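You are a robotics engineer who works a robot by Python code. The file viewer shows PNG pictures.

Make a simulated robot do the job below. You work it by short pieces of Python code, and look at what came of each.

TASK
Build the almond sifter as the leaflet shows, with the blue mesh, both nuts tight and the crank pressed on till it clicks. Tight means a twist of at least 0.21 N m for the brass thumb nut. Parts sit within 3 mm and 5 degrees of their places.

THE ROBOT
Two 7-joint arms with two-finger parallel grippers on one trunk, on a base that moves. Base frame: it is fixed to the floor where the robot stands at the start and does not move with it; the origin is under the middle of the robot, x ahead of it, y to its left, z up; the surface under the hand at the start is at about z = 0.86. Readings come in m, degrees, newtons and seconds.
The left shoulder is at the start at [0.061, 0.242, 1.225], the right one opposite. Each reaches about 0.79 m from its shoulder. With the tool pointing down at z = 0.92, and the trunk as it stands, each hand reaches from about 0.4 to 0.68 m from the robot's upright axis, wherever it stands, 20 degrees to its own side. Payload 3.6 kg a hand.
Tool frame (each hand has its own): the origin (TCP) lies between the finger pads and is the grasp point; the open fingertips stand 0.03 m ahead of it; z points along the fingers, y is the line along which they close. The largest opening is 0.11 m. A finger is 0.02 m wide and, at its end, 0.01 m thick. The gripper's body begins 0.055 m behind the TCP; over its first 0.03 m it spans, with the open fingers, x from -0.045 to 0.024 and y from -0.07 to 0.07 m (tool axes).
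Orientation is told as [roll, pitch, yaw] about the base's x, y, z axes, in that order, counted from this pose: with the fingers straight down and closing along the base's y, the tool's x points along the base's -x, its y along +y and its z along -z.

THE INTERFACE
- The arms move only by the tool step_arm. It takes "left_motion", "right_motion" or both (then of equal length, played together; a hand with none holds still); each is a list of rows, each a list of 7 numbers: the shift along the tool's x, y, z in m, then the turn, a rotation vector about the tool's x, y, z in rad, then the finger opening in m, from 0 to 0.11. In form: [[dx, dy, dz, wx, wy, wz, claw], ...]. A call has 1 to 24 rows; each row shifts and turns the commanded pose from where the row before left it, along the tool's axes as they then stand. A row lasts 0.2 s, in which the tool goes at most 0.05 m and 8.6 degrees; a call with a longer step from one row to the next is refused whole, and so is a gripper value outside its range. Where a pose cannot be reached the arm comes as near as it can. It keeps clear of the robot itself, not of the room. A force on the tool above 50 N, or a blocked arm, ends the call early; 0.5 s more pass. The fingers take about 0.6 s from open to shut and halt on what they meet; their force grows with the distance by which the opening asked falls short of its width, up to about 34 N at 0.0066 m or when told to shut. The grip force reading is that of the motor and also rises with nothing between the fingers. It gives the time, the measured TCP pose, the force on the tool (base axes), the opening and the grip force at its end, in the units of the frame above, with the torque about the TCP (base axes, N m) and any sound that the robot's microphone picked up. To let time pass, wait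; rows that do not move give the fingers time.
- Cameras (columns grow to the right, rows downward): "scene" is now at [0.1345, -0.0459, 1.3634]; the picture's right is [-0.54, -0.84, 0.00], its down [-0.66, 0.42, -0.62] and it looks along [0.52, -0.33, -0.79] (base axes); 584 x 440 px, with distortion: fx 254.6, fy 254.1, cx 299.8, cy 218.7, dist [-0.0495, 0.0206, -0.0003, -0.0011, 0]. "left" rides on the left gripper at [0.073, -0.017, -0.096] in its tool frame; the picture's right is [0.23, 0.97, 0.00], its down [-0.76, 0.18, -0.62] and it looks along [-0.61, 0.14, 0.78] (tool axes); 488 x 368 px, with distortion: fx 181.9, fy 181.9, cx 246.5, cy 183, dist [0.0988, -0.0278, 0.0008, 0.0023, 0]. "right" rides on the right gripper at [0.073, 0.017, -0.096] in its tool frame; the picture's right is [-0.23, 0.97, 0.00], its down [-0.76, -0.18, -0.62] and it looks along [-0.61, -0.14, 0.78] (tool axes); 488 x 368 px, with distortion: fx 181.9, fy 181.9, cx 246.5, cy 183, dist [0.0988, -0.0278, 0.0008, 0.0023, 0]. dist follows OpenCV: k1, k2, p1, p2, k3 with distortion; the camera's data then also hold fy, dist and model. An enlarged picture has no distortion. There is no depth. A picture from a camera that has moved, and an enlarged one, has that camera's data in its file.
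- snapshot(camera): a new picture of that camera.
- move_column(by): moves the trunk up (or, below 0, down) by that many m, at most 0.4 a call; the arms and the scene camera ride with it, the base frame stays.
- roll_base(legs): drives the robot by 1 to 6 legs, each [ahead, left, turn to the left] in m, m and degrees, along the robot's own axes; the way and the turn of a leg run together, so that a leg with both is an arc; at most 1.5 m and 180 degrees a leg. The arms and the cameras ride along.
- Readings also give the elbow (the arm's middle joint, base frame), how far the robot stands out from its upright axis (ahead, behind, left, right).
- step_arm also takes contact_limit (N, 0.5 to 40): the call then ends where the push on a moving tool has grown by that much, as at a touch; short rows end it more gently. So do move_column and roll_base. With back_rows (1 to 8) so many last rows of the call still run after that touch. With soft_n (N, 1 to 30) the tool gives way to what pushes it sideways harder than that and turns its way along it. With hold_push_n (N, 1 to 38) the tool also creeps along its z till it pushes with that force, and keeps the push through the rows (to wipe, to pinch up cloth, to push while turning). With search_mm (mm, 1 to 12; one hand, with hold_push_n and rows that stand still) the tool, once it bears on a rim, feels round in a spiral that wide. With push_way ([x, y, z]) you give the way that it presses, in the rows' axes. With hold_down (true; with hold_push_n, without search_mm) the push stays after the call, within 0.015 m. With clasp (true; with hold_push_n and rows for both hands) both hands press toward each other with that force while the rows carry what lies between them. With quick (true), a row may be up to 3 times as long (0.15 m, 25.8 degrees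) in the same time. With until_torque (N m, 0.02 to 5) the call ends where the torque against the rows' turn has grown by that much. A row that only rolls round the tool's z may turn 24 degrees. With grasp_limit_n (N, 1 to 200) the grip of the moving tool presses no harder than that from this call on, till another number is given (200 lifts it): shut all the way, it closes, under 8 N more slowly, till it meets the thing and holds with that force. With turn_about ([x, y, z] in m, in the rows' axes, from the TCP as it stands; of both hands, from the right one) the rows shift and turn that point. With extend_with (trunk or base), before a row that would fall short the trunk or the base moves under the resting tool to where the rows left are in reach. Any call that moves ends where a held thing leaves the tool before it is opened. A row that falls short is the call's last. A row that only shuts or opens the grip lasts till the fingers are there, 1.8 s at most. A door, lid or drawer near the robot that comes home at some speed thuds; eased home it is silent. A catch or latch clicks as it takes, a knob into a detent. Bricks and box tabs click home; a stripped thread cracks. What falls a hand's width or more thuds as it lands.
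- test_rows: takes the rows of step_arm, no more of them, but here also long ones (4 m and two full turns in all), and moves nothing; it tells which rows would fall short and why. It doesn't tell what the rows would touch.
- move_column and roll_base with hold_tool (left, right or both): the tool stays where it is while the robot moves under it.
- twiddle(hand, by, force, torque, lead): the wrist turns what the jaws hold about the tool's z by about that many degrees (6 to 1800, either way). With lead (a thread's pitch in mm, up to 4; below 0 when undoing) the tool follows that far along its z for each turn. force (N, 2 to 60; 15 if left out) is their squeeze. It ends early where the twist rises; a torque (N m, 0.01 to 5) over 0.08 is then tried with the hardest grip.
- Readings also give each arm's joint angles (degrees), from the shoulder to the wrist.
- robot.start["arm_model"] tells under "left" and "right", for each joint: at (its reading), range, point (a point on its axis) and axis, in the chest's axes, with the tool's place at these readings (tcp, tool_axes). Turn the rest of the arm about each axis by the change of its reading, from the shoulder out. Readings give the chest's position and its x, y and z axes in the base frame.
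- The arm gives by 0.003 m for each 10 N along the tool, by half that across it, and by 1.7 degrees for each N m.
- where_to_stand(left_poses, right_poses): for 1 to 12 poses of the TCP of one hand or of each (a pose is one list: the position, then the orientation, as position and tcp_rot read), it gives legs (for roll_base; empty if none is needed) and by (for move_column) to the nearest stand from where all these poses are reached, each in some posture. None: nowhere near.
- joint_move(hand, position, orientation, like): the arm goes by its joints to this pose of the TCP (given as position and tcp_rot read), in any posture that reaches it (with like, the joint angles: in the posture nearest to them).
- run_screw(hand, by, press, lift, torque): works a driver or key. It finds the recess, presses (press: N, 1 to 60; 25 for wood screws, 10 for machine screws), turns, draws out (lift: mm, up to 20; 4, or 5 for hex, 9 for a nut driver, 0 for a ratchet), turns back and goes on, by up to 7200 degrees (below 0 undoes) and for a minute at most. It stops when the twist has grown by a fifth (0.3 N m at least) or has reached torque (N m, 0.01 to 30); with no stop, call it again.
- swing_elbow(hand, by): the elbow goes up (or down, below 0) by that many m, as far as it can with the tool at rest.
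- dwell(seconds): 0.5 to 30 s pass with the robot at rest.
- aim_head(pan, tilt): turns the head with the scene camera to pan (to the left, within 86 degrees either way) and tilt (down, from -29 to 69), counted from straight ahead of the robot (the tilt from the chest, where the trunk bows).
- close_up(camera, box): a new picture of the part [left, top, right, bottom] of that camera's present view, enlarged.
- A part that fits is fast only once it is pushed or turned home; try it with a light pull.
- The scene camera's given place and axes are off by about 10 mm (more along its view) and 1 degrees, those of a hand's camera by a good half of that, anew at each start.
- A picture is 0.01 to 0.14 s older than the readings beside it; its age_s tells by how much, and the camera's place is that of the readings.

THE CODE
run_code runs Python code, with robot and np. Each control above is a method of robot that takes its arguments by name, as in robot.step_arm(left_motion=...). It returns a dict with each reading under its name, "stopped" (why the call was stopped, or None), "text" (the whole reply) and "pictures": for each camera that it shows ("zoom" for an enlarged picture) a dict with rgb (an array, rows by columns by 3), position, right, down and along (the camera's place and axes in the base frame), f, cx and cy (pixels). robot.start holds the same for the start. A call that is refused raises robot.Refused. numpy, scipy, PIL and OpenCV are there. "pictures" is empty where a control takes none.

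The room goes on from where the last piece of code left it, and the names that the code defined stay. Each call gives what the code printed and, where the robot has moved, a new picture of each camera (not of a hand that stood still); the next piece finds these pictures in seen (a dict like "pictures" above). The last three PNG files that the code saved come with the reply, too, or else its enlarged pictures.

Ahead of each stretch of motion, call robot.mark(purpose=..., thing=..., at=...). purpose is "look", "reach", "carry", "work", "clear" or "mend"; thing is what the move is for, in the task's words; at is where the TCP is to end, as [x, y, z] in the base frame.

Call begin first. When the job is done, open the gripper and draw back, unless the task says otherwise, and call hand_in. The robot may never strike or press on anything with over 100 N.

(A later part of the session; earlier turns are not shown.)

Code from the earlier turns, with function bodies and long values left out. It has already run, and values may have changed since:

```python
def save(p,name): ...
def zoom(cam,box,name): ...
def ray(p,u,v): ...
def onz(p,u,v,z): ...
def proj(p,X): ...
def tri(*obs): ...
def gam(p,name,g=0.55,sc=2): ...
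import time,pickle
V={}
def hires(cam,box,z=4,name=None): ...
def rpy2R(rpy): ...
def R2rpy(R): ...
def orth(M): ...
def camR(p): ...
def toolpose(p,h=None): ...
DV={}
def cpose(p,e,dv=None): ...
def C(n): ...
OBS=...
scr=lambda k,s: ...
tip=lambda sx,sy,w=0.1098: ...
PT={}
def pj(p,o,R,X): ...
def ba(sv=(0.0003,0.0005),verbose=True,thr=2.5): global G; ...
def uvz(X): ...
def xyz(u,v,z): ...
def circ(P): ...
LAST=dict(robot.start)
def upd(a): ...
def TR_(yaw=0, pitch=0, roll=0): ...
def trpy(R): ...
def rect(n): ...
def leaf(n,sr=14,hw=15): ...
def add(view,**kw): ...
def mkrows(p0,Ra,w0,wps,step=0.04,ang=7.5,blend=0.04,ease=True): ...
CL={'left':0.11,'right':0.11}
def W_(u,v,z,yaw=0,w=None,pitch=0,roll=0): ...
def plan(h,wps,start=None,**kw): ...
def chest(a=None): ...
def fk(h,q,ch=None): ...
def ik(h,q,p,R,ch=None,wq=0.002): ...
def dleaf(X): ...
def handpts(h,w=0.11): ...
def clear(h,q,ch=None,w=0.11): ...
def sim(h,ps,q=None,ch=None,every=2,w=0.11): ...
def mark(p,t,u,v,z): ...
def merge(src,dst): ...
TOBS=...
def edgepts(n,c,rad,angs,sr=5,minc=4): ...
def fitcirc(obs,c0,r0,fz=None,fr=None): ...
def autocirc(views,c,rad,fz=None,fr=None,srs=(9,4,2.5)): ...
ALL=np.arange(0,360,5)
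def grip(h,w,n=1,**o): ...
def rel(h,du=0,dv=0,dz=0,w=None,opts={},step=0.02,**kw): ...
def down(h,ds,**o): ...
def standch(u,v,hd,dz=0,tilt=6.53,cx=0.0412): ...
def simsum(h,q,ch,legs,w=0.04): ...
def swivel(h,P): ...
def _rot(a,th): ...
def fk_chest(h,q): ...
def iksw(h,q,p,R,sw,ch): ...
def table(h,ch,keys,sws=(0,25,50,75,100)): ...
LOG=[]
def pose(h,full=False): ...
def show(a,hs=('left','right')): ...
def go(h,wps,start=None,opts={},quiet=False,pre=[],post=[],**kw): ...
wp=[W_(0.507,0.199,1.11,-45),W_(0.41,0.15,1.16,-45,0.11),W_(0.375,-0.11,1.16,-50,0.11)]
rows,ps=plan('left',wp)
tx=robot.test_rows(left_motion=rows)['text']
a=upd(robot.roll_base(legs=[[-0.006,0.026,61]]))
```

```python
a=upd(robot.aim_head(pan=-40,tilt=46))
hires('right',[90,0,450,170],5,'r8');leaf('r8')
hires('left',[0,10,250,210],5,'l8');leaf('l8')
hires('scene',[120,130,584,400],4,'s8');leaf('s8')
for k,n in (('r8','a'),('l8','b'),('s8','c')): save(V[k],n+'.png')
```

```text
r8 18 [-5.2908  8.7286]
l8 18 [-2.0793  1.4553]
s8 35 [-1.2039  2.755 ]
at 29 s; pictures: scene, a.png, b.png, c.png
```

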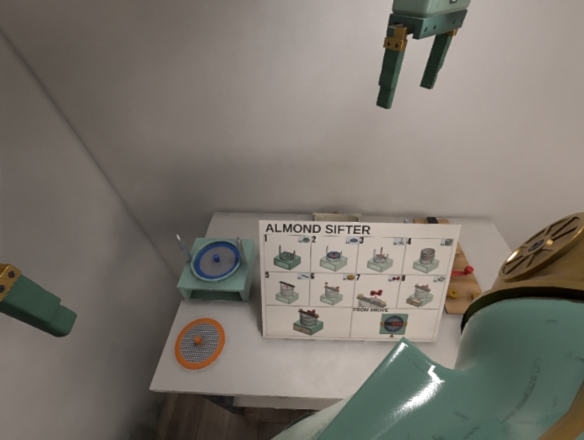

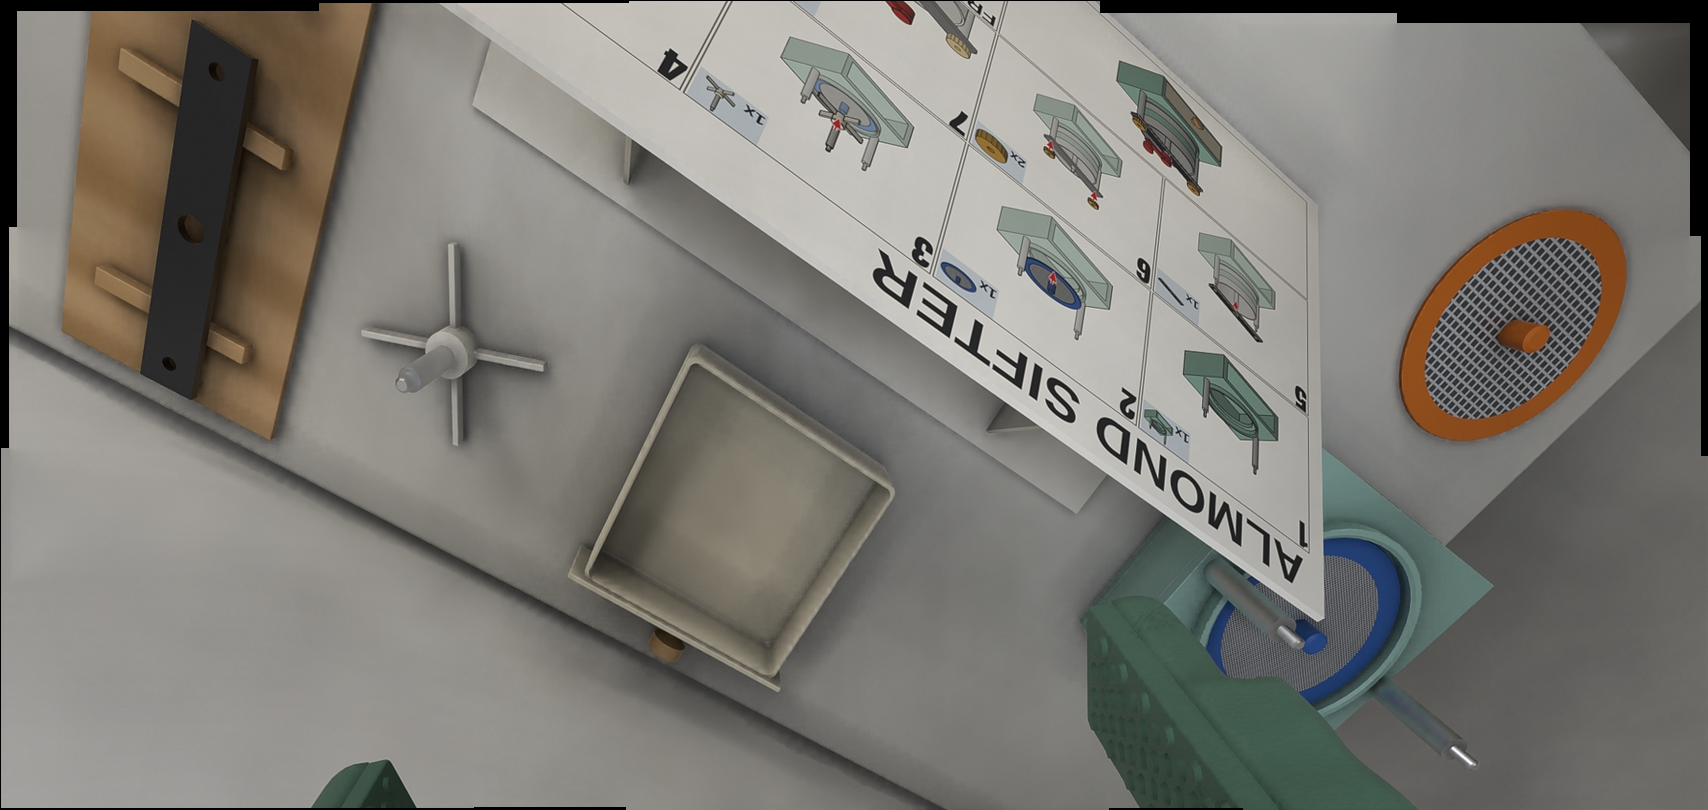

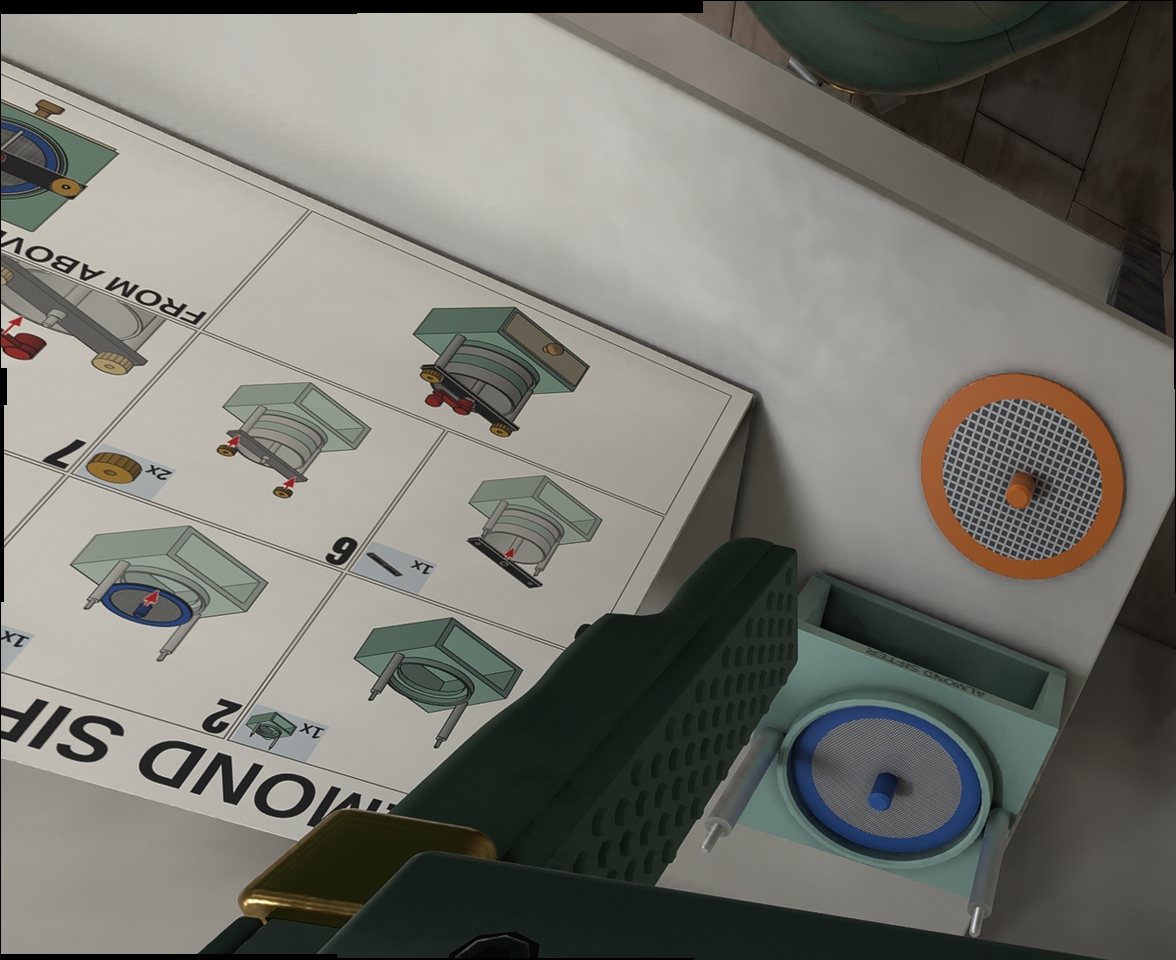

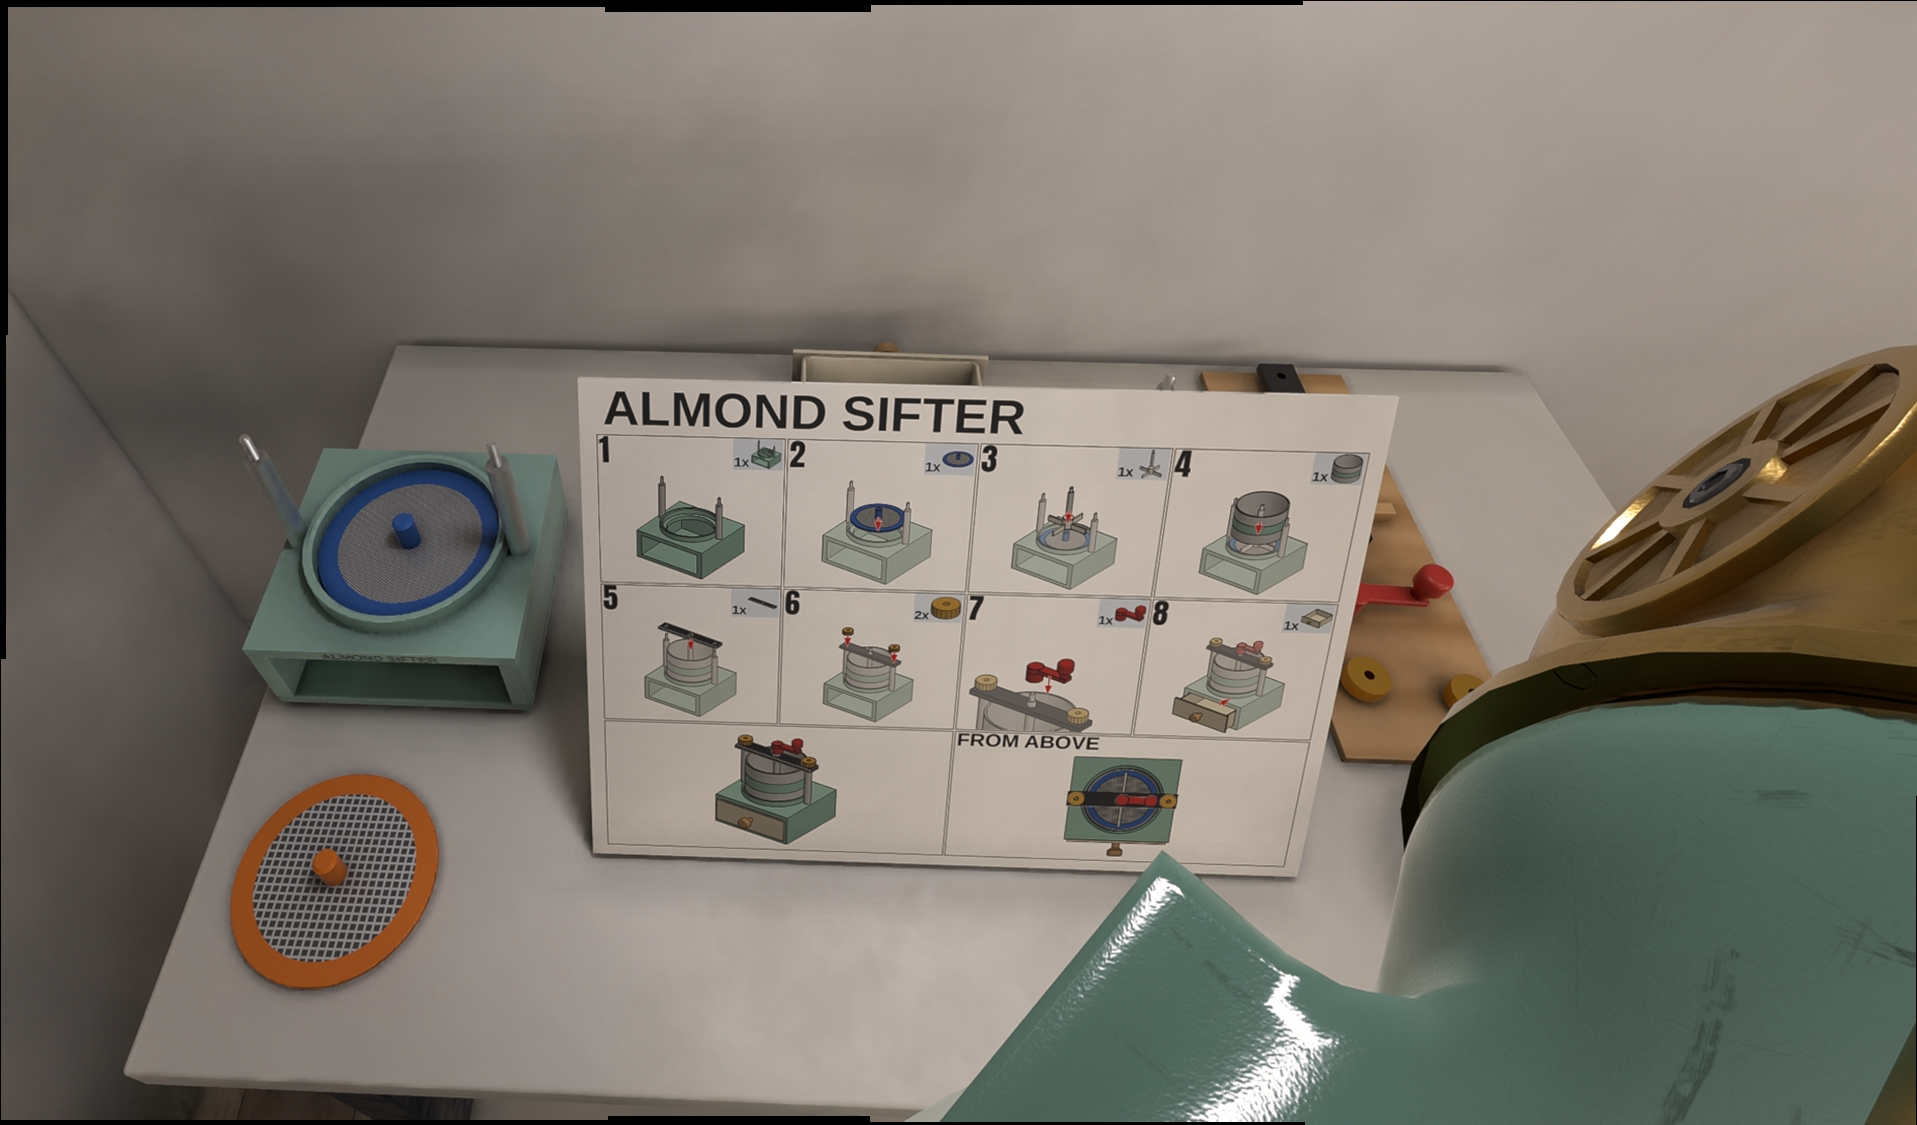

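```python
add('r8',rtop=(401,383),bar0=(216,71),bar1=(190,229),bar2=(168,364),hTFL=(1494,586),studL=(1473,764),studR=(1299,644),peg=(1315,643),opeg=(1536,338),dTL=(779,689),dTR=(568,575),TL=(1324,616),dbL=(892,493),dbR=(692,361))
add('s8',rtop=(1171,377),bar2=(1281,376),hTFL=(244,651),hTFR=(516,657),hTBL=(323,449),hTBR=(557,455),studL=(245,438),studR=(492,446),peg=(403,521),opeg=(326,860),dTL=(793,350),dTR=(988,357),TL=(578,378),TR=(1398,397),BL=(593,853),BR=(1297,876),nutL=(1369,675),hoBL=(293,697),hoBR=(511,703),hoTL=(267,658),hoTR=(499,663))
add('l8',hTFL=(1057,729),studL=(975,933),studR=(707,847),peg=(880,799),opeg=(1019,496),BL=(753,395),hoBL=(1049,680),hoBR=(830,589),hoTL=(1034,712))
add('r0',bar1=(634,652),bar2=(643,728),dTR=(957,745))
for v in ('s0','s1'): OBS['opeg'].pop(v,None)
TOBS=[(t[0],t[1],t[2],t[3],t[4] if t[0]==t[1] else 5) for t in TOBS]
SV=(0.0007,0.0015)
t0=time.time();ba(SV);print(time.time()-t0)
for n in PT:
    if n[0] not in 'fci' or n=='ck': print(n,uvz(PT[n]))
r=C('r8')
print('blades',[uvz(onz(r,*uv,0.874))[:2] for uv in [(452,244),(544,367),(457,445),(362,334)]])
print('knob',uvz(onz(r,660,660,0.887)),uvz(onz(r,668,640,0.887)))
z=hires('right',[165,62,200,90],6);gam(z,'a.png',1,2)
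z=hires('scene',[355,285,390,312],6);gam(z,'b.png',0.8,2)
```

```text
rms 0.8450873767767154 [(('hBFR', 's1'), array([1.3, 3. ])), (('studL', 's0'), array([-0.5, -2.9])), (('hoTL', 's0'), array([ 5.1, -1.8])), (('hoTL', 's5'), array([-2.4, -1.8])), (('hoBL', 's1'), array([ 2.6, -2.5])), (('hoBL', 's8'), array([ 1.3, -3.2])), (('hoBL', 'l8'), array([ 0.2, -6.2])), (('hoBR', 'l8'), array([ 0.6, -4.7]))]
scene [-4.8 -4.1 21.2] [-0.61  0.68  0.97] +- [0.6 1.  1.1] [0.09 0.07 0.07]
left [ 0.9  3.6 -3.5] [ 0.1   0.52 -0.16] +- [0.2 0.6 1. ] [0.07 0.06 0.06]
right [2.7 0.9 0.2] [0.12 0.12 0.24] +- [0.2 0.6 1. ] [0.09 0.07 0.06]
G [ 0.0233  0.0251  0.0457 -0.0624  0.0096  0.0553  0.0303]
7.751352071762085
BL [0.3385 0.0623 0.863 ]
BR [ 0.3383 -0.3571  0.863 ]
TR [ 0.4881 -0.3575  1.1229]
hTFR [0.4271 0.115  0.9328]
hBFR [0.4265 0.1161 0.865 ]
hTBR [0.5875 0.1154 0.9329]
hoTR [0.426  0.1259 0.9259]
trayFR [ 0.4109 -0.5309  0.8636]
nutR [ 0.4499 -0.5016  0.8811]
opeg [0.3216 0.2141 0.8846]
hTFL [0.427  0.2838 0.9347]
hTBL [0.5858 0.2836 0.9346]
studL [0.5062 0.2729 1.0436]
studR [0.5062 0.1256 1.0428]
postL [0.5067 0.2735 1.0233]
postR [0.5053 0.1252 1.0251]
hoTL [0.4229 0.2674 0.9322]
hoBL [0.4291 0.2731 0.8707]
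hoBR [0.4273 0.1269 0.8709]
rtop [ 0.6418 -0.3279  0.9725]
nutL [ 0.4601 -0.4385  0.8814]
trayFL [ 0.4111 -0.4118  0.8642]
bar0 [ 0.5798 -0.4659  0.8854]
hub [ 0.516  -0.445   0.8925]
ck [ 0.5187 -0.4949  0.9065]
bpeg [0.6795 0.11   0.8843]
bar1 [ 0.6542 -0.4668  0.8842]
bar2 [ 0.7285 -0.4668  0.8851]
peg [0.5067 0.199  0.9597]
dTL [ 0.7187 -0.0576  0.9124]
dTR [ 0.7171 -0.2164  0.9117]
TL [0.4868 0.0614 1.1238]
blades [array([ 0.5921, -0.3442]), array([ 0.6233, -0.2773]), array([ 0.691 , -0.3082]), array([ 0.6603, -0.3757])]
knob [ 0.7519 -0.1356  0.887 ] [ 0.7356 -0.1375  0.887 ]
at 29 s; pictures: a.png, b.png
```

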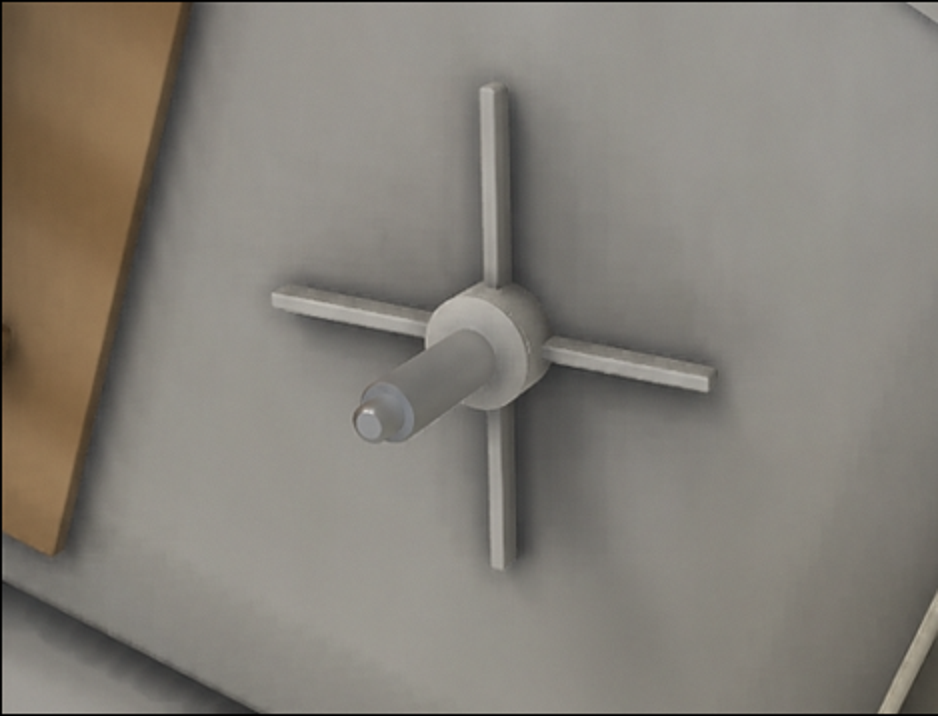

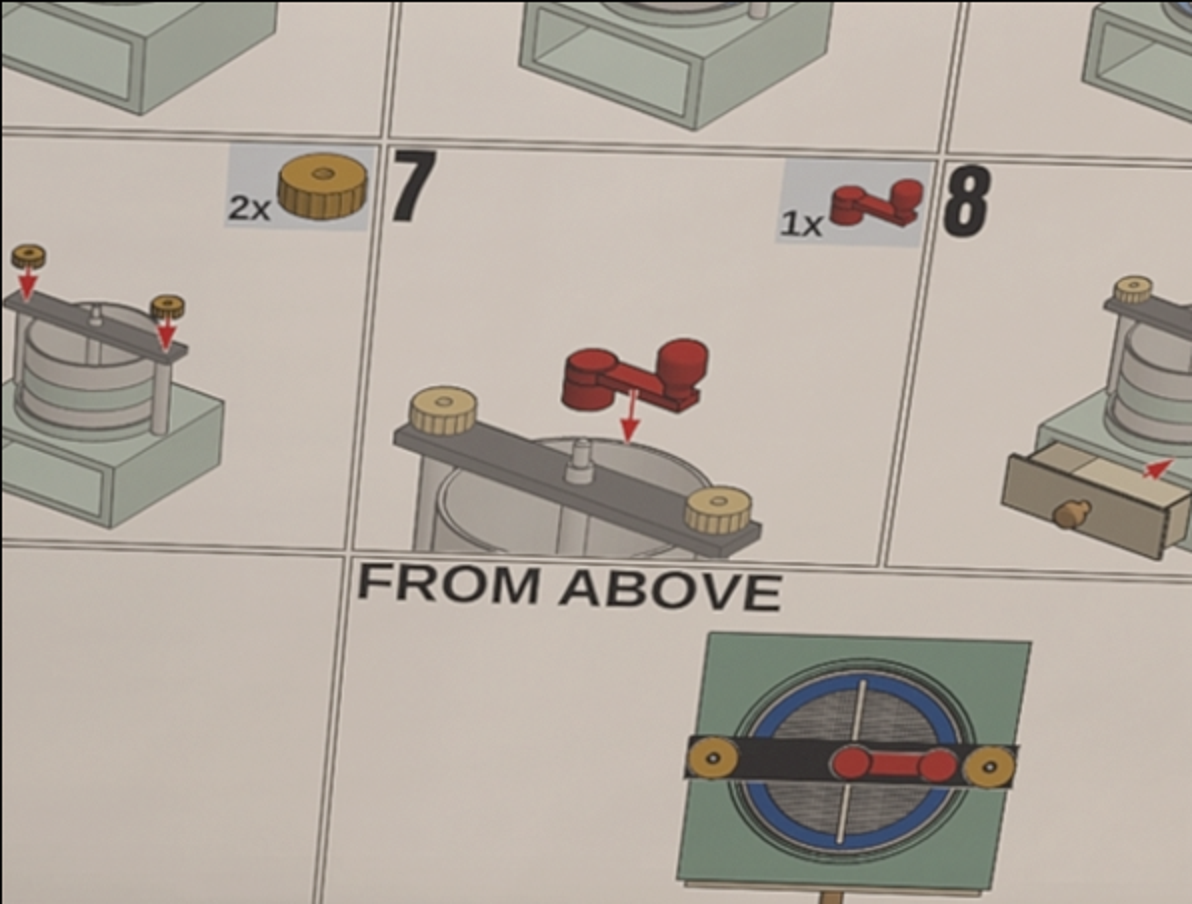

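```python
wp=[W_(0.625,-0.31,1.22,15,0.04),W_(0.6418,-0.3275,1.12,0),W_(0.6418,-0.3275,1.02,0)]
rows,ps=plan('right',wp);q=sim('right',ps,w=0.04);print(robot.test_rows(right_motion=rows)['text'])
legs=[('down',[W_(0.6418,-0.3275,0.96,0)]),('house',[W_(0.641,-0.328,1.08,0),W_(0.64,0.12,1.10,50),W_(0.59,0.2,1.10,65),W_(0.506,0.2,1.09,70),W_(0.506,0.2,1.04,70)])]
simsum('right',q,chest(),legs)
rows,ps=plan('right',wp+legs[0][1]+legs[1][1],step=0.07,ang=15);print(len(rows),robot.test_rows(right_motion=rows)['text'])
```

```text
0 [ 0.547 -0.198  1.375] 0.0 [  14.  131.  -10.  107.  161. -101.   39.] elb [ 0.34 -0.4   1.58] {'up': 0.335, 'fore': 0.397, 'wr': 0.317, 'hand': 0.224, 'wall': 0.148}
2 [ 0.577 -0.24   1.316] 0.0 [ 17. 126. -21. 106. 151. -94.  41.] elb [ 0.35 -0.42  1.55] {'up': 0.335, 'fore': 0.345, 'wr': 0.266, 'hand': 0.175, 'wall': 0.124}
4 [ 0.606 -0.283  1.258] 0.0 [ 17. 120. -32. 101. 142. -87.  41.] elb [ 0.37 -0.43  1.52] {'up': 0.328, 'fore': 0.297, 'wr': 0.222, 'hand': 0.143, 'wall': 0.102}
6 [ 0.629 -0.314  1.193] 0.0 [ 15. 114. -38.  95. 136. -79.  44.] elb [ 0.39 -0.44  1.49] {'up': 0.311, 'fore': 0.247, 'wr': 0.179, 'hand': 0.131, 'wall': 0.088}
8 [ 0.64  -0.326  1.117] 0.0 [ 10. 105. -40.  89. 128. -71.  51.] elb [ 0.41 -0.43  1.44] {'up': 0.276, 'fore': 0.188, 'wr': 0.134, 'hand': 0.094, 'wall': 0.085}
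10 [ 0.642 -0.327  1.039] 0.0 [  8.  94. -40.  84. 118. -67.  50.] elb [ 0.42 -0.43  1.38] {'up': 0.223, 'fore': 0.127, 'wr': 0.106, 'hand': 0.055, 'wall': 0.083}
11 [ 0.642 -0.327  1.02 ] 0.0 [  8.  91. -40.  82. 115. -67.  50.] elb [ 0.42 -0.43  1.37] {'up': 0.207, 'fore': 0.111, 'wr': 0.103, 'hand': 0.059, 'wall': 0.083}
every row is in reach
down     0.0 [  9.  81. -41.  74. 109. -65.  48.] [ 0.42 -0.42  1.31] [0.156, 0.065, 0.103, 0.056, 0.083]
house    0.0 [  60.   15.  -55.   62.   90. -116.   47.] [ 0.43 -0.08  1.22] [0.064, 0.059, 0.091, 0.046, 0.054]
20 every row is in reach
at 29 s; pictures: scene
```

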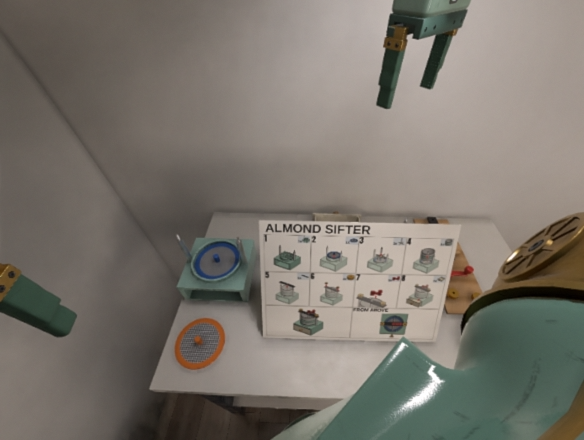

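```python
a=go('right',wp)
hires('right',[150,50,340,200],6,'r9');save(V['r9'],'a.png')
hires('right',[0,0,488,230],3,'r9b');save(V['r9b'],'b.png')
```

```text
t 31.6 ["right joints allow a turn about the tool's z of: [120.0, -220.0]"]
right cam/read/fk [ 0.6413 -0.3277  1.0197][-0.2 -0.1  0.1] [ 0.642  -0.328   1.0208][-0.2 -0.2  0. ] [ 0.6395 -0.3279  1.0196][-0.1 -0.2  0.1]
   F [-1.3 -0.3  0.4] T [-0.02 -0.01  0.04] w 0.0397 0.1 elbow [ 0.42  -0.435  1.367] q [13.6, 91.7, -46.3, 82.4, 114.8, -65.7, 50.4]
at 32 s; pictures: scene, right, a.png, b.png
```

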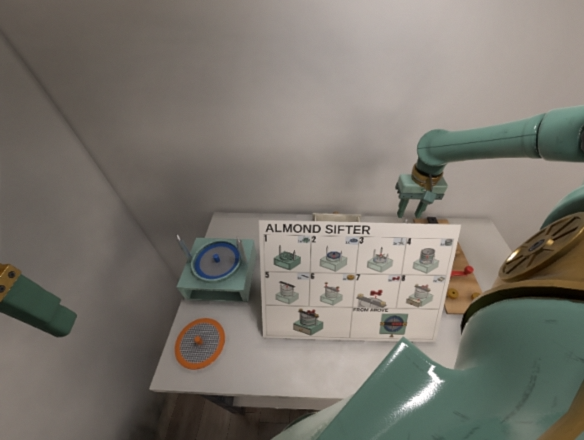

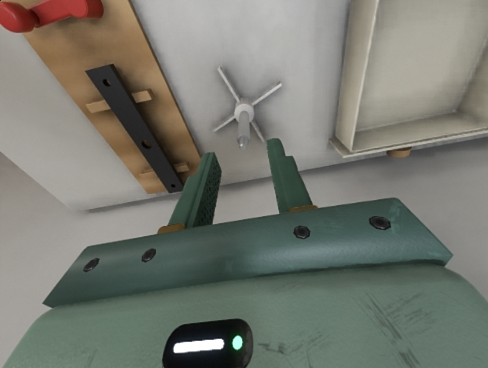

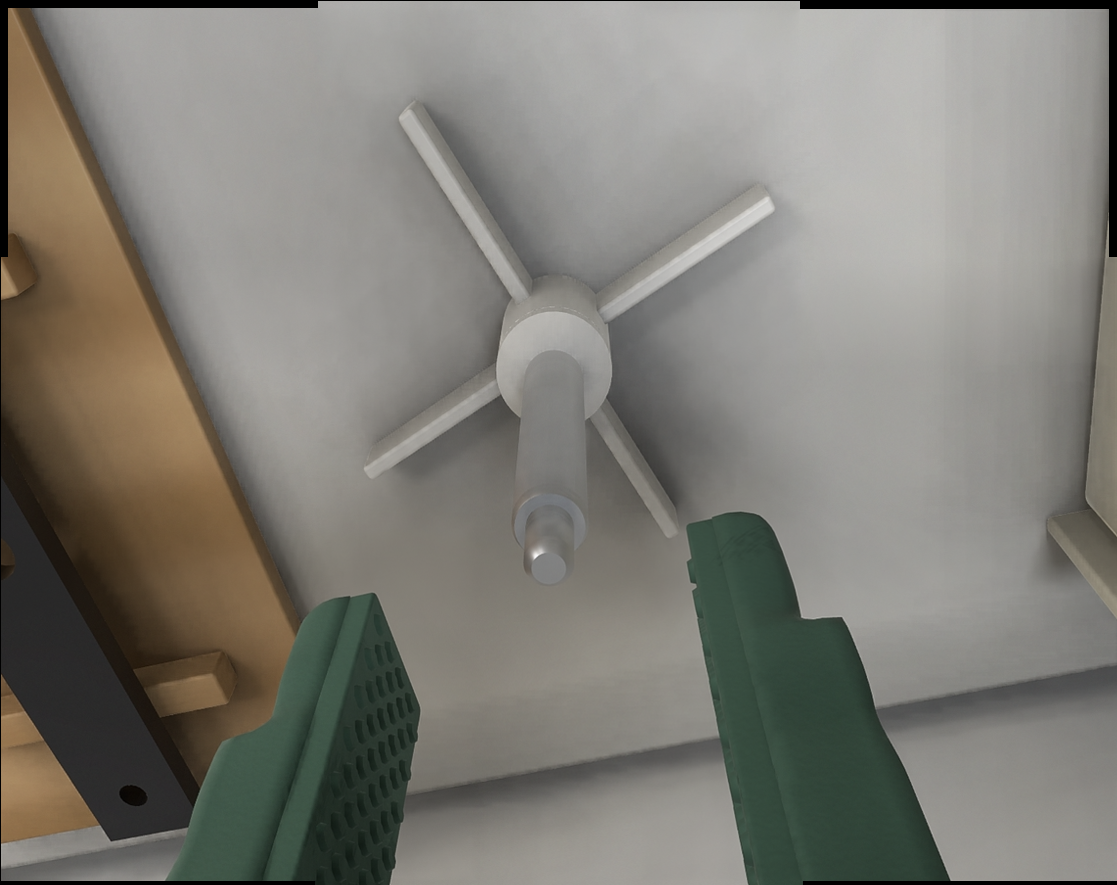

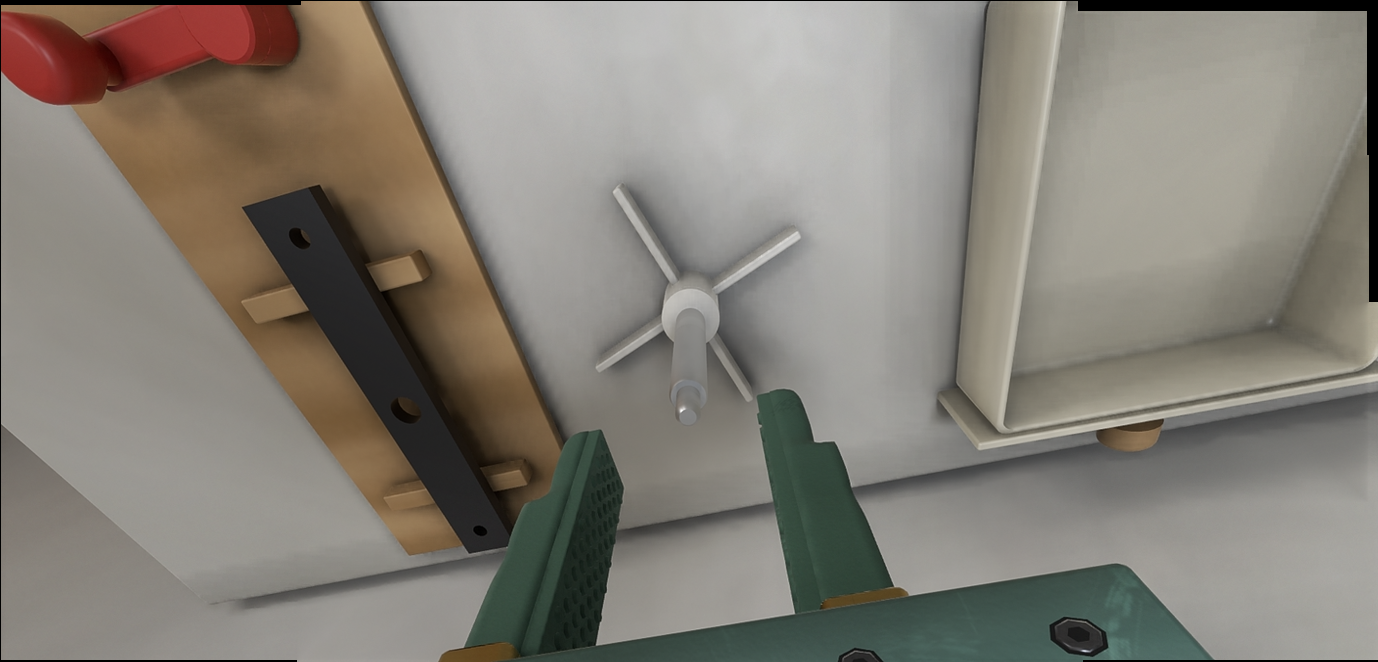

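```python
add('r9',rtop=(548.5,568),bar2=(133,796));add('r9b',bar0=(300,238),bar1=(405,410),dTR=(978,447));merge('r9b','r9')
for v in ('l8','s8','s1'): OBS['hoBL'].pop(v,None)
OBS['hoBR'].pop('l8');OBS.pop('hoTL')
TOBS+=[('r9','r9',tip(1,-1,0.0397),(375,594),4),('r9','r9',tip(-1,-1,0.0397),(420,712),4),('r9','r9',tip(1,1,0.0397),(688,524),4)]
ba(SV);DV['r9b']=DV['r9'];print(DV['r9'])
for n in ('rtop','bar0','bar1','bar2','dTR','peg'): print(n,uvz(PT[n]))
r=C('r9');print('tip raw',uvz(onz(r,548.5,568,PT['rtop'][2])))
def onaxis(p,u,v,X):
    o,d=ray(p,u,v);t=((X-o)[:2]@d[:2])/(d[:2]@d[:2]);return o+t*d
X=PT['rtop']
print('shoulder',uvz(onaxis(r,550,527,X)),'hubtop',uvz(onaxis(r,554,367,X)))
for z in (0.872,0.876,0.88):
    B=np.array([uvz(onz(r,*uv,z))[:2] for uv in [(406,115),(771,203),(672,534),(368,472)]]);print(z,B.mean(0),np.degrees(np.arctan2(*(B[2]-B[0])[::-1])),np.degrees(np.arctan2(*(B[1]-B[3])[::-1])),np.linalg.norm(B[2]-B[0]))
def wid(p,a_,b_,X):
    d=(X-p['position'])@p['along'];return np.linalg.norm(np.subtract(a_,b_))*d/p['f']
print('shaft d',wid(r,(513,525),(587,527),xyz(.642,-.328,.96)),'tip',wid(r,(523,555),(574,557),xyz(.642,-.328,.97)),'hub',wid(r,(497,368),(611,370),xyz(.642,-.328,.89)))
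```

```text
rms 0.6344867677327071 [(('hBFR', 's1'), array([1.4, 2.9])), (('studL', 's0'), array([-0.3, -2.9]))]
scene [-4.7 -4.4 21.2] [-0.65  0.66  0.96] +- [0.6 1.  1.1] [0.08 0.07 0.07]
left [ 0.9  3.6 -3.5] [ 0.11  0.51 -0.16] +- [0.2 0.6 1. ] [0.07 0.06 0.06]
right [2.6 0.8 0.1] [0.12 0.15 0.24] +- [0.2 0.6 1. ] [0.08 0.07 0.06]
G [ 0.0234  0.025   0.0457 -0.0625  0.0096  0.0554  0.0304]
[ 0.0001  0.      0.0001  0.0004 -0.0011  0.0008]
rtop [ 0.6423 -0.3277  0.9724]
bar0 [ 0.5794 -0.4657  0.8853]
bar1 [ 0.6531 -0.4661  0.8859]
bar2 [ 0.7277 -0.4665  0.8858]
dTR [ 0.7171 -0.2164  0.9102]
peg [0.5065 0.1989 0.96  ]
tip raw [ 0.6424 -0.3277  0.9724]
shoulder [ 0.6423 -0.3276  0.9592] hubtop [ 0.6423 -0.3276  0.884 ]
0.872 [ 0.6422 -0.3275] 19.654227352287055 109.71953921558682 0.10423956060664488
0.876 [ 0.641  -0.3272] 19.654227352287087 109.71953921558685 0.1025311503097626
0.88 [ 0.6398 -0.3269] 19.65422735228711 109.71953921558685 0.10082274001288022
shaft d 0.011450720899471198 tip 0.007530143841447203 hub 0.023340366751256888
at 32 s; pictures: none, as the robot has not moved
```

```python
a=rel('right',du=0.0009,dz=-0.0645,step=0.025,w=0.03)
if not a['stopped']:
    a=grip('right',0.0,grasp_limit_n=200);show(a,('right',))
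hires('right',[150,50,340,200],6,'r10');save(V['r10'],'a.png')
```

```text
t 32.7 ["right joints allow a turn about the tool's z of: [120.0, -220.0]"]
right cam/read/fk [ 0.6428 -0.3265  0.9568][-0.3 -0.1  0. ] [ 0.6422 -0.3273  0.955 ][-0.2 -0.1  0.1] [ 0.6405 -0.3274  0.9553][-0.2 -0.1  0.1]
   F [ 0.4 -0.4  0.3] T [-0.03 -0.01 -0.01] w 0.03 0.0 elbow [ 0.426 -0.421  1.314] q [13.4, 81.5, -46.6, 73.4, 108.5, -63.6, 47.6]
t 33.3 ["right joints allow a turn about the tool's z of: [120.0, -220.0]"]
right cam/read/fk [ 0.6431 -0.3264  0.9554][-0.3 -0.1  0. ] [ 0.6425 -0.3274  0.9545][-0.2 -0.2  0. ] [ 0.6411 -0.328   0.9552][-0.3 -0.2  0.1]
   F [-0.9  0.1 -0.8] T [-0.01 -0.04  0.  ] w 0.0109 34.8 elbow [ 0.429 -0.42   1.314] q [13.5, 81.4, -46.6, 73.2, 108.4, -63.7, 47.6]
at 33 s; pictures: scene, right, a.png
```

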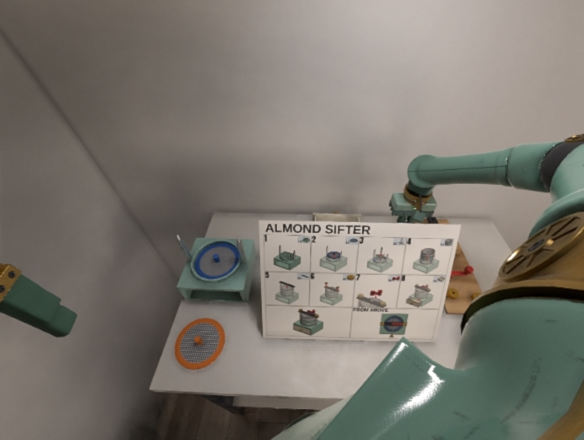

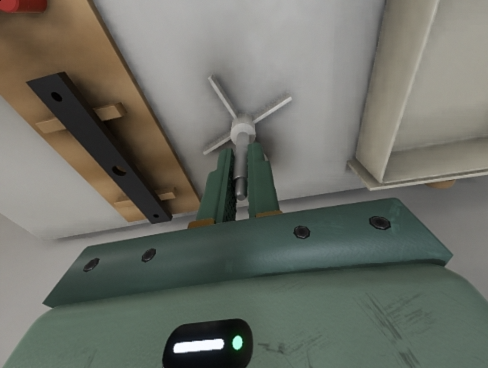

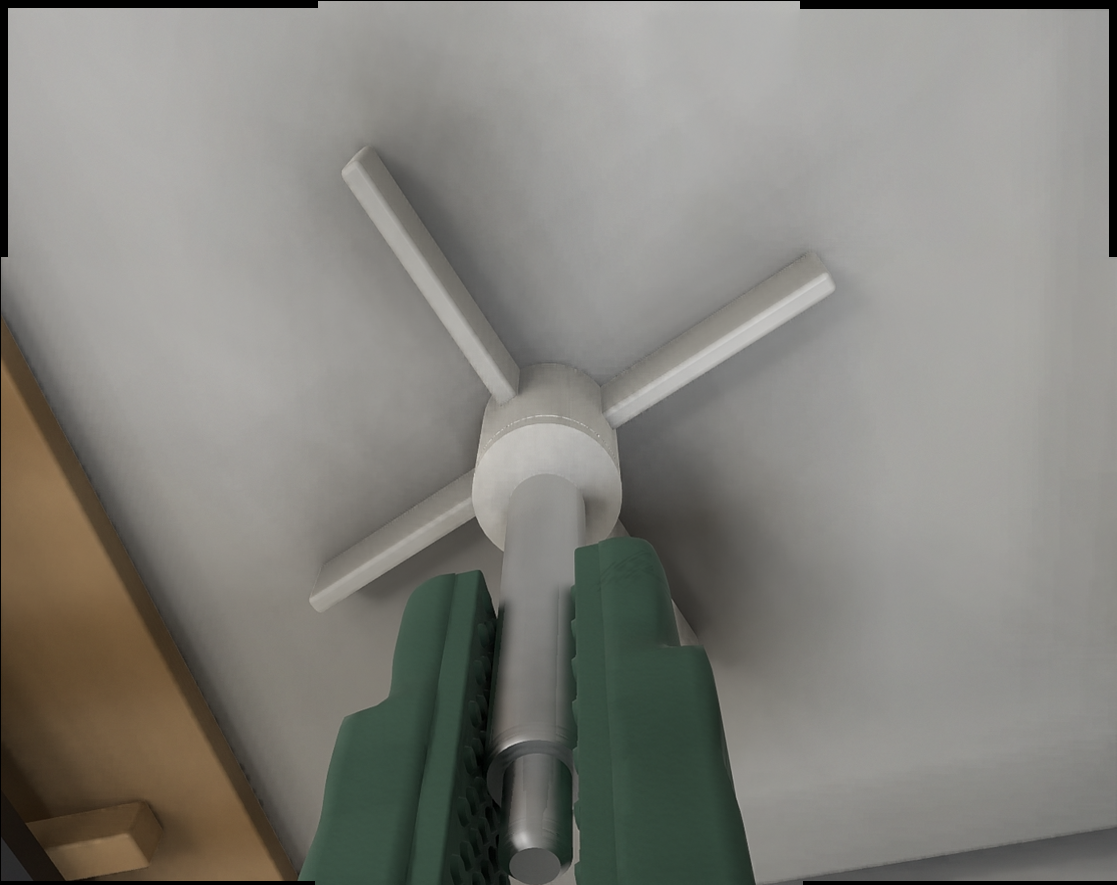

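```python
wp=[W_(0.643,-0.325,1.10,3),W_(0.645,0.10,1.11,50),W_(0.60,0.199,1.10,65),W_(0.5065,0.199,1.085,70.3),W_(0.5065,0.199,1.063,70.3)]
rows,ps=plan('right',wp,blend=0.04);q=sim('right',ps,w=0.012,every=3);tx=robot.test_rows(right_motion=rows)['text'];print(len(rows),tx)
if tx.startswith('every'):
    mark('carry','rotor',0.5065,0.199,1.033)
    a=go('right',wp)
    hires('right',[60,0,440,215],4,'r11');save(V['r11'],'a.png')
    hires('scene',[170,205,267,300],6,'s11');save(V['s11'],'b.png')
    hires('left',[150,130,232,215],6,'l11');save(V['l11'],'c.png')
```

```text
0 [ 0.643 -0.327  0.975] 0.0 [ 14.  84. -46.  76. 110. -65.  48.] elb [ 0.42 -0.42  1.33] {'up': 0.169, 'fore': 0.077, 'wr': 0.104, 'hand': 0.06, 'wall': 0.083}
3 [ 0.643 -0.318  1.087] 0.0 [ 16.  99. -43.  88. 121. -73.  51.] elb [ 0.41 -0.44  1.41] {'up': 0.247, 'fore': 0.162, 'wr': 0.121, 'hand': 0.072, 'wall': 0.082}
6 [ 0.644 -0.211  1.103] 0.0 [  29.   82.  -34.   92.  113. -100.   65.] elb [ 0.44 -0.41  1.33] {'up': 0.165, 'fore': 0.147, 'wr': 0.129, 'hand': 0.08, 'wall': 0.069}
9 [ 0.644 -0.092  1.105] 0.0 [  47.   61.  -40.   86.  110. -119.   70.] elb [ 0.47 -0.32  1.27] {'up': 0.096, 'fore': 0.103, 'wr': 0.131, 'hand': 0.083, 'wall': 0.058}
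12 [0.645 0.027 1.108] 0.0 [  59.   41.  -45.   71.  104. -126.   63.] elb [ 0.48 -0.21  1.26] {'up': 0.081, 'fore': 0.088, 'wr': 0.133, 'hand': 0.09, 'wall': 0.05}
15 [0.626 0.142 1.106] 0.0 [  69.   21.  -49.   48.   94. -121.   44.] elb [ 0.46 -0.09  1.28] {'up': 0.1, 'fore': 0.107, 'wr': 0.134, 'hand': 0.085, 'wall': 0.066}
18 [0.544 0.199 1.091] 0.0 [  66.   15.  -53.   57.   95. -122.   47.] elb [ 0.44 -0.07  1.26] {'up': 0.087, 'fore': 0.093, 'wr': 0.116, 'hand': 0.071, 'wall': 0.15}
20 [0.506 0.199 1.063] 0.0 [  61.   16.  -55.   65.   94. -121.   51.] elb [ 0.43 -0.08  1.23] {'up': 0.068, 'fore': 0.073, 'wr': 0.096, 'hand': 0.051, 'wall': 0.187}
21 every row is in reach
t 38.1 ["right joints allow a turn about the tool's z of: [120.0, -220.0]"]
right cam/read/fk [0.5058 0.1988 1.0668][ 0.3 -0.2 70.3] [0.5078 0.1976 1.0661][ 0.1 -0.4 70.4] [0.5048 0.198  1.0656][ 0.2 -0.4 70.4]
   F [ 0.4  0.5 -1.4] T [-0.01  0.02 -0.01] w 0.0109 34.1 elbow [ 0.429 -0.08   1.225] q [58.6, 15.0, -49.6, 66.1, 91.6, -124.6, 51.6]
at 38 s; pictures: scene, right, a.png, b.png, c.png
```

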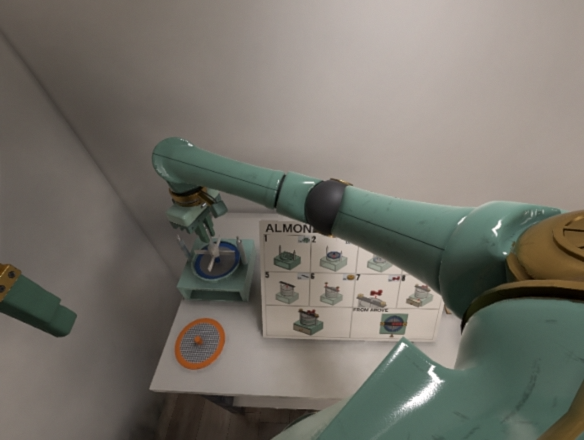

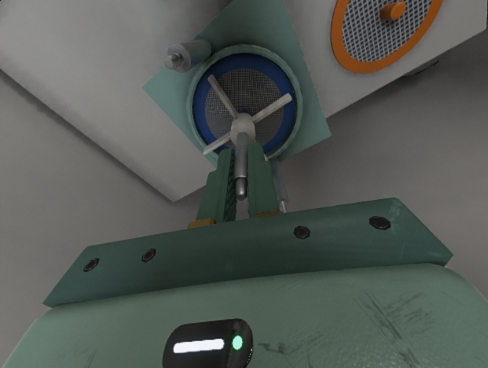

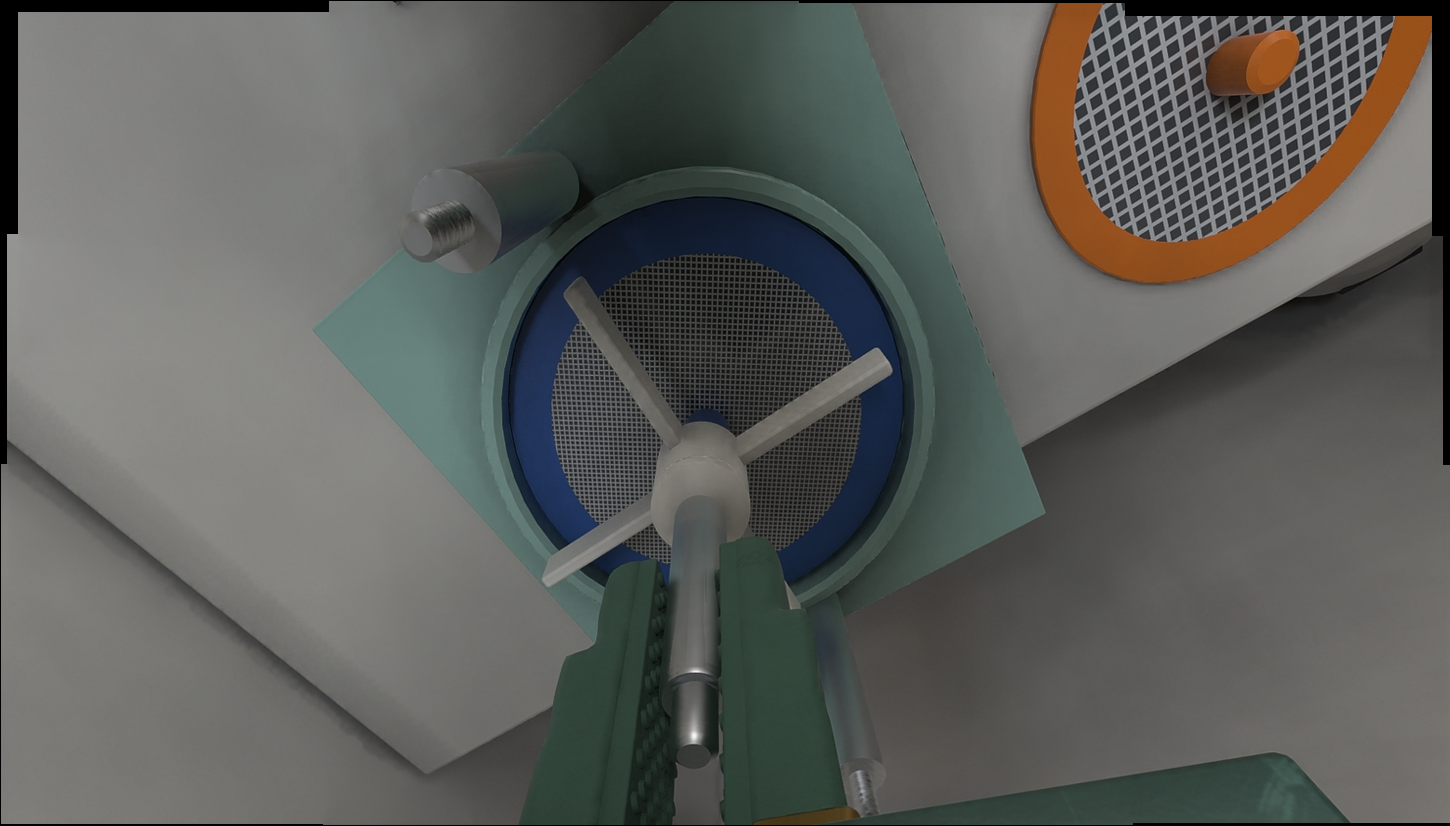

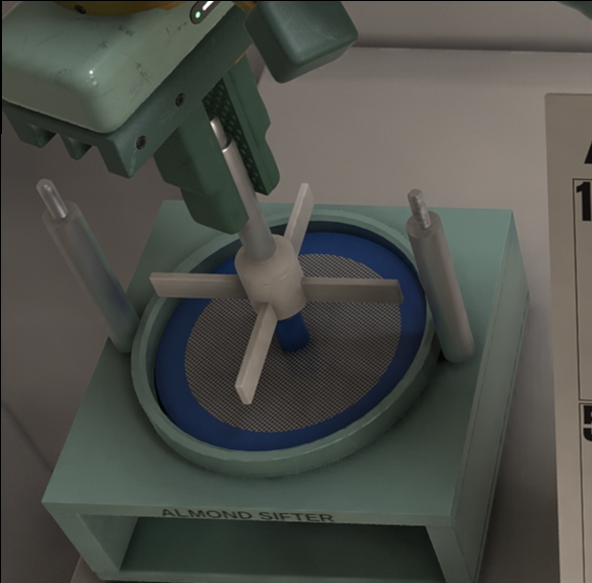

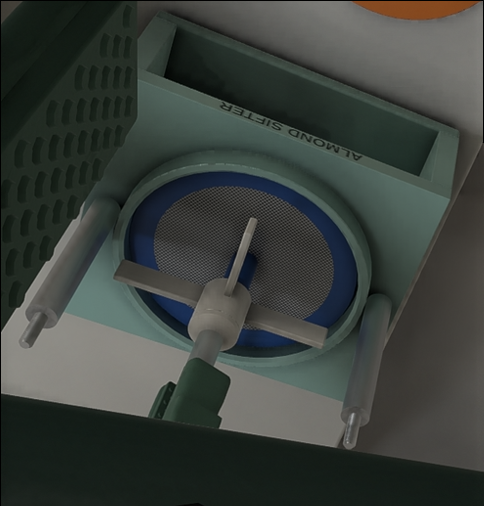

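```python
add('r11',hTBR=(312,330),hTFL=(1046,513),studR=(417,240),postR=(457,220),postL=(862,774),opeg=(1274,62),bR=(567,291),bF=(889,366),bB=(546,584))
add('s11',hTFL=(43,500),hTFR=(454,511),hTBL=(163,201),hTBR=(513,209),studL=(44,184),studR=(415,194),postL=(60,214),postR=(424,223),bR=(399,281),bF=(240,386),bB=(305,184),bL=(151,274))
add('l11',hTFL=(450,199),studL=(349,445),studR=(25,344),bR=(114,277),bL=(324,348),bF=(249,233))
ba(SV)
for n in ('bR','bL','bF','bB','studL','studR','postL','postR','peg'): print(n,uvz(PT[n]))
print('rotor centre',uvz((PT['bR']+PT['bL']+PT['bF']+PT['bB'])/4),DV['r11'])
c,rad=autocirc({'r11':ALL,'s11':ALL,'l11':ALL},xyz(0.5065,0.199,0.938),0.046,srs=(5,3,2))
c,rad=autocirc({'r11':ALL},c,0.046,fz=c[2],srs=(5,3,2))
r=C('r11');print('hubtop',uvz(onz(r,700.5,505,0.9945)),'tip',uvz(onz(r,693,756,1.083)))
```

```text
rms 0.6774317299454242 [(('hTFR', 's11'), array([-2.6,  2.3])), (('hBFR', 's1'), array([1.5, 2.8])), (('studL', 's0'), array([-0.2, -2.8]))]
scene [-4.6 -4.7 20.6] [-0.7   0.64  0.99] +- [0.6 0.9 1. ] [0.08 0.07 0.06]
left [ 0.9  3.7 -4. ] [ 0.14  0.53 -0.16] +- [0.2 0.6 1. ] [0.07 0.06 0.05]
right [ 2.6  0.9 -0.3] [0.14 0.14 0.22] +- [0.2 0.6 1. ] [0.08 0.06 0.06]
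G [ 0.0235  0.0251  0.0458 -0.0628  0.0097  0.0556  0.0305]
bR [0.5069 0.1446 0.9822]
bL [0.5076 0.2507 0.9821]
bF [0.4539 0.1973 0.9823]
bB [0.5604 0.1984 0.9799]
studL [0.5055 0.2731 1.0442]
studR [0.5058 0.1257 1.0433]
postL [0.5053 0.2733 1.0246]
postR [0.5048 0.1255 1.0254]
peg [0.506  0.1991 0.9604]
rotor centre [0.5072 0.1977 0.9816] [ 0.0006 -0.0009 -0.0005 -0.0013 -0.0016  0.0001]
circle [0.5057 0.1989 0.9389] 0.04664 0.25 187
circle [0.5057 0.1994 0.9389] 0.04598 0.27 59
hubtop [0.5066 0.1974 0.9945] tip [0.5074 0.1979 1.083 ]
at 38 s; pictures: none, as the robot has not moved
```

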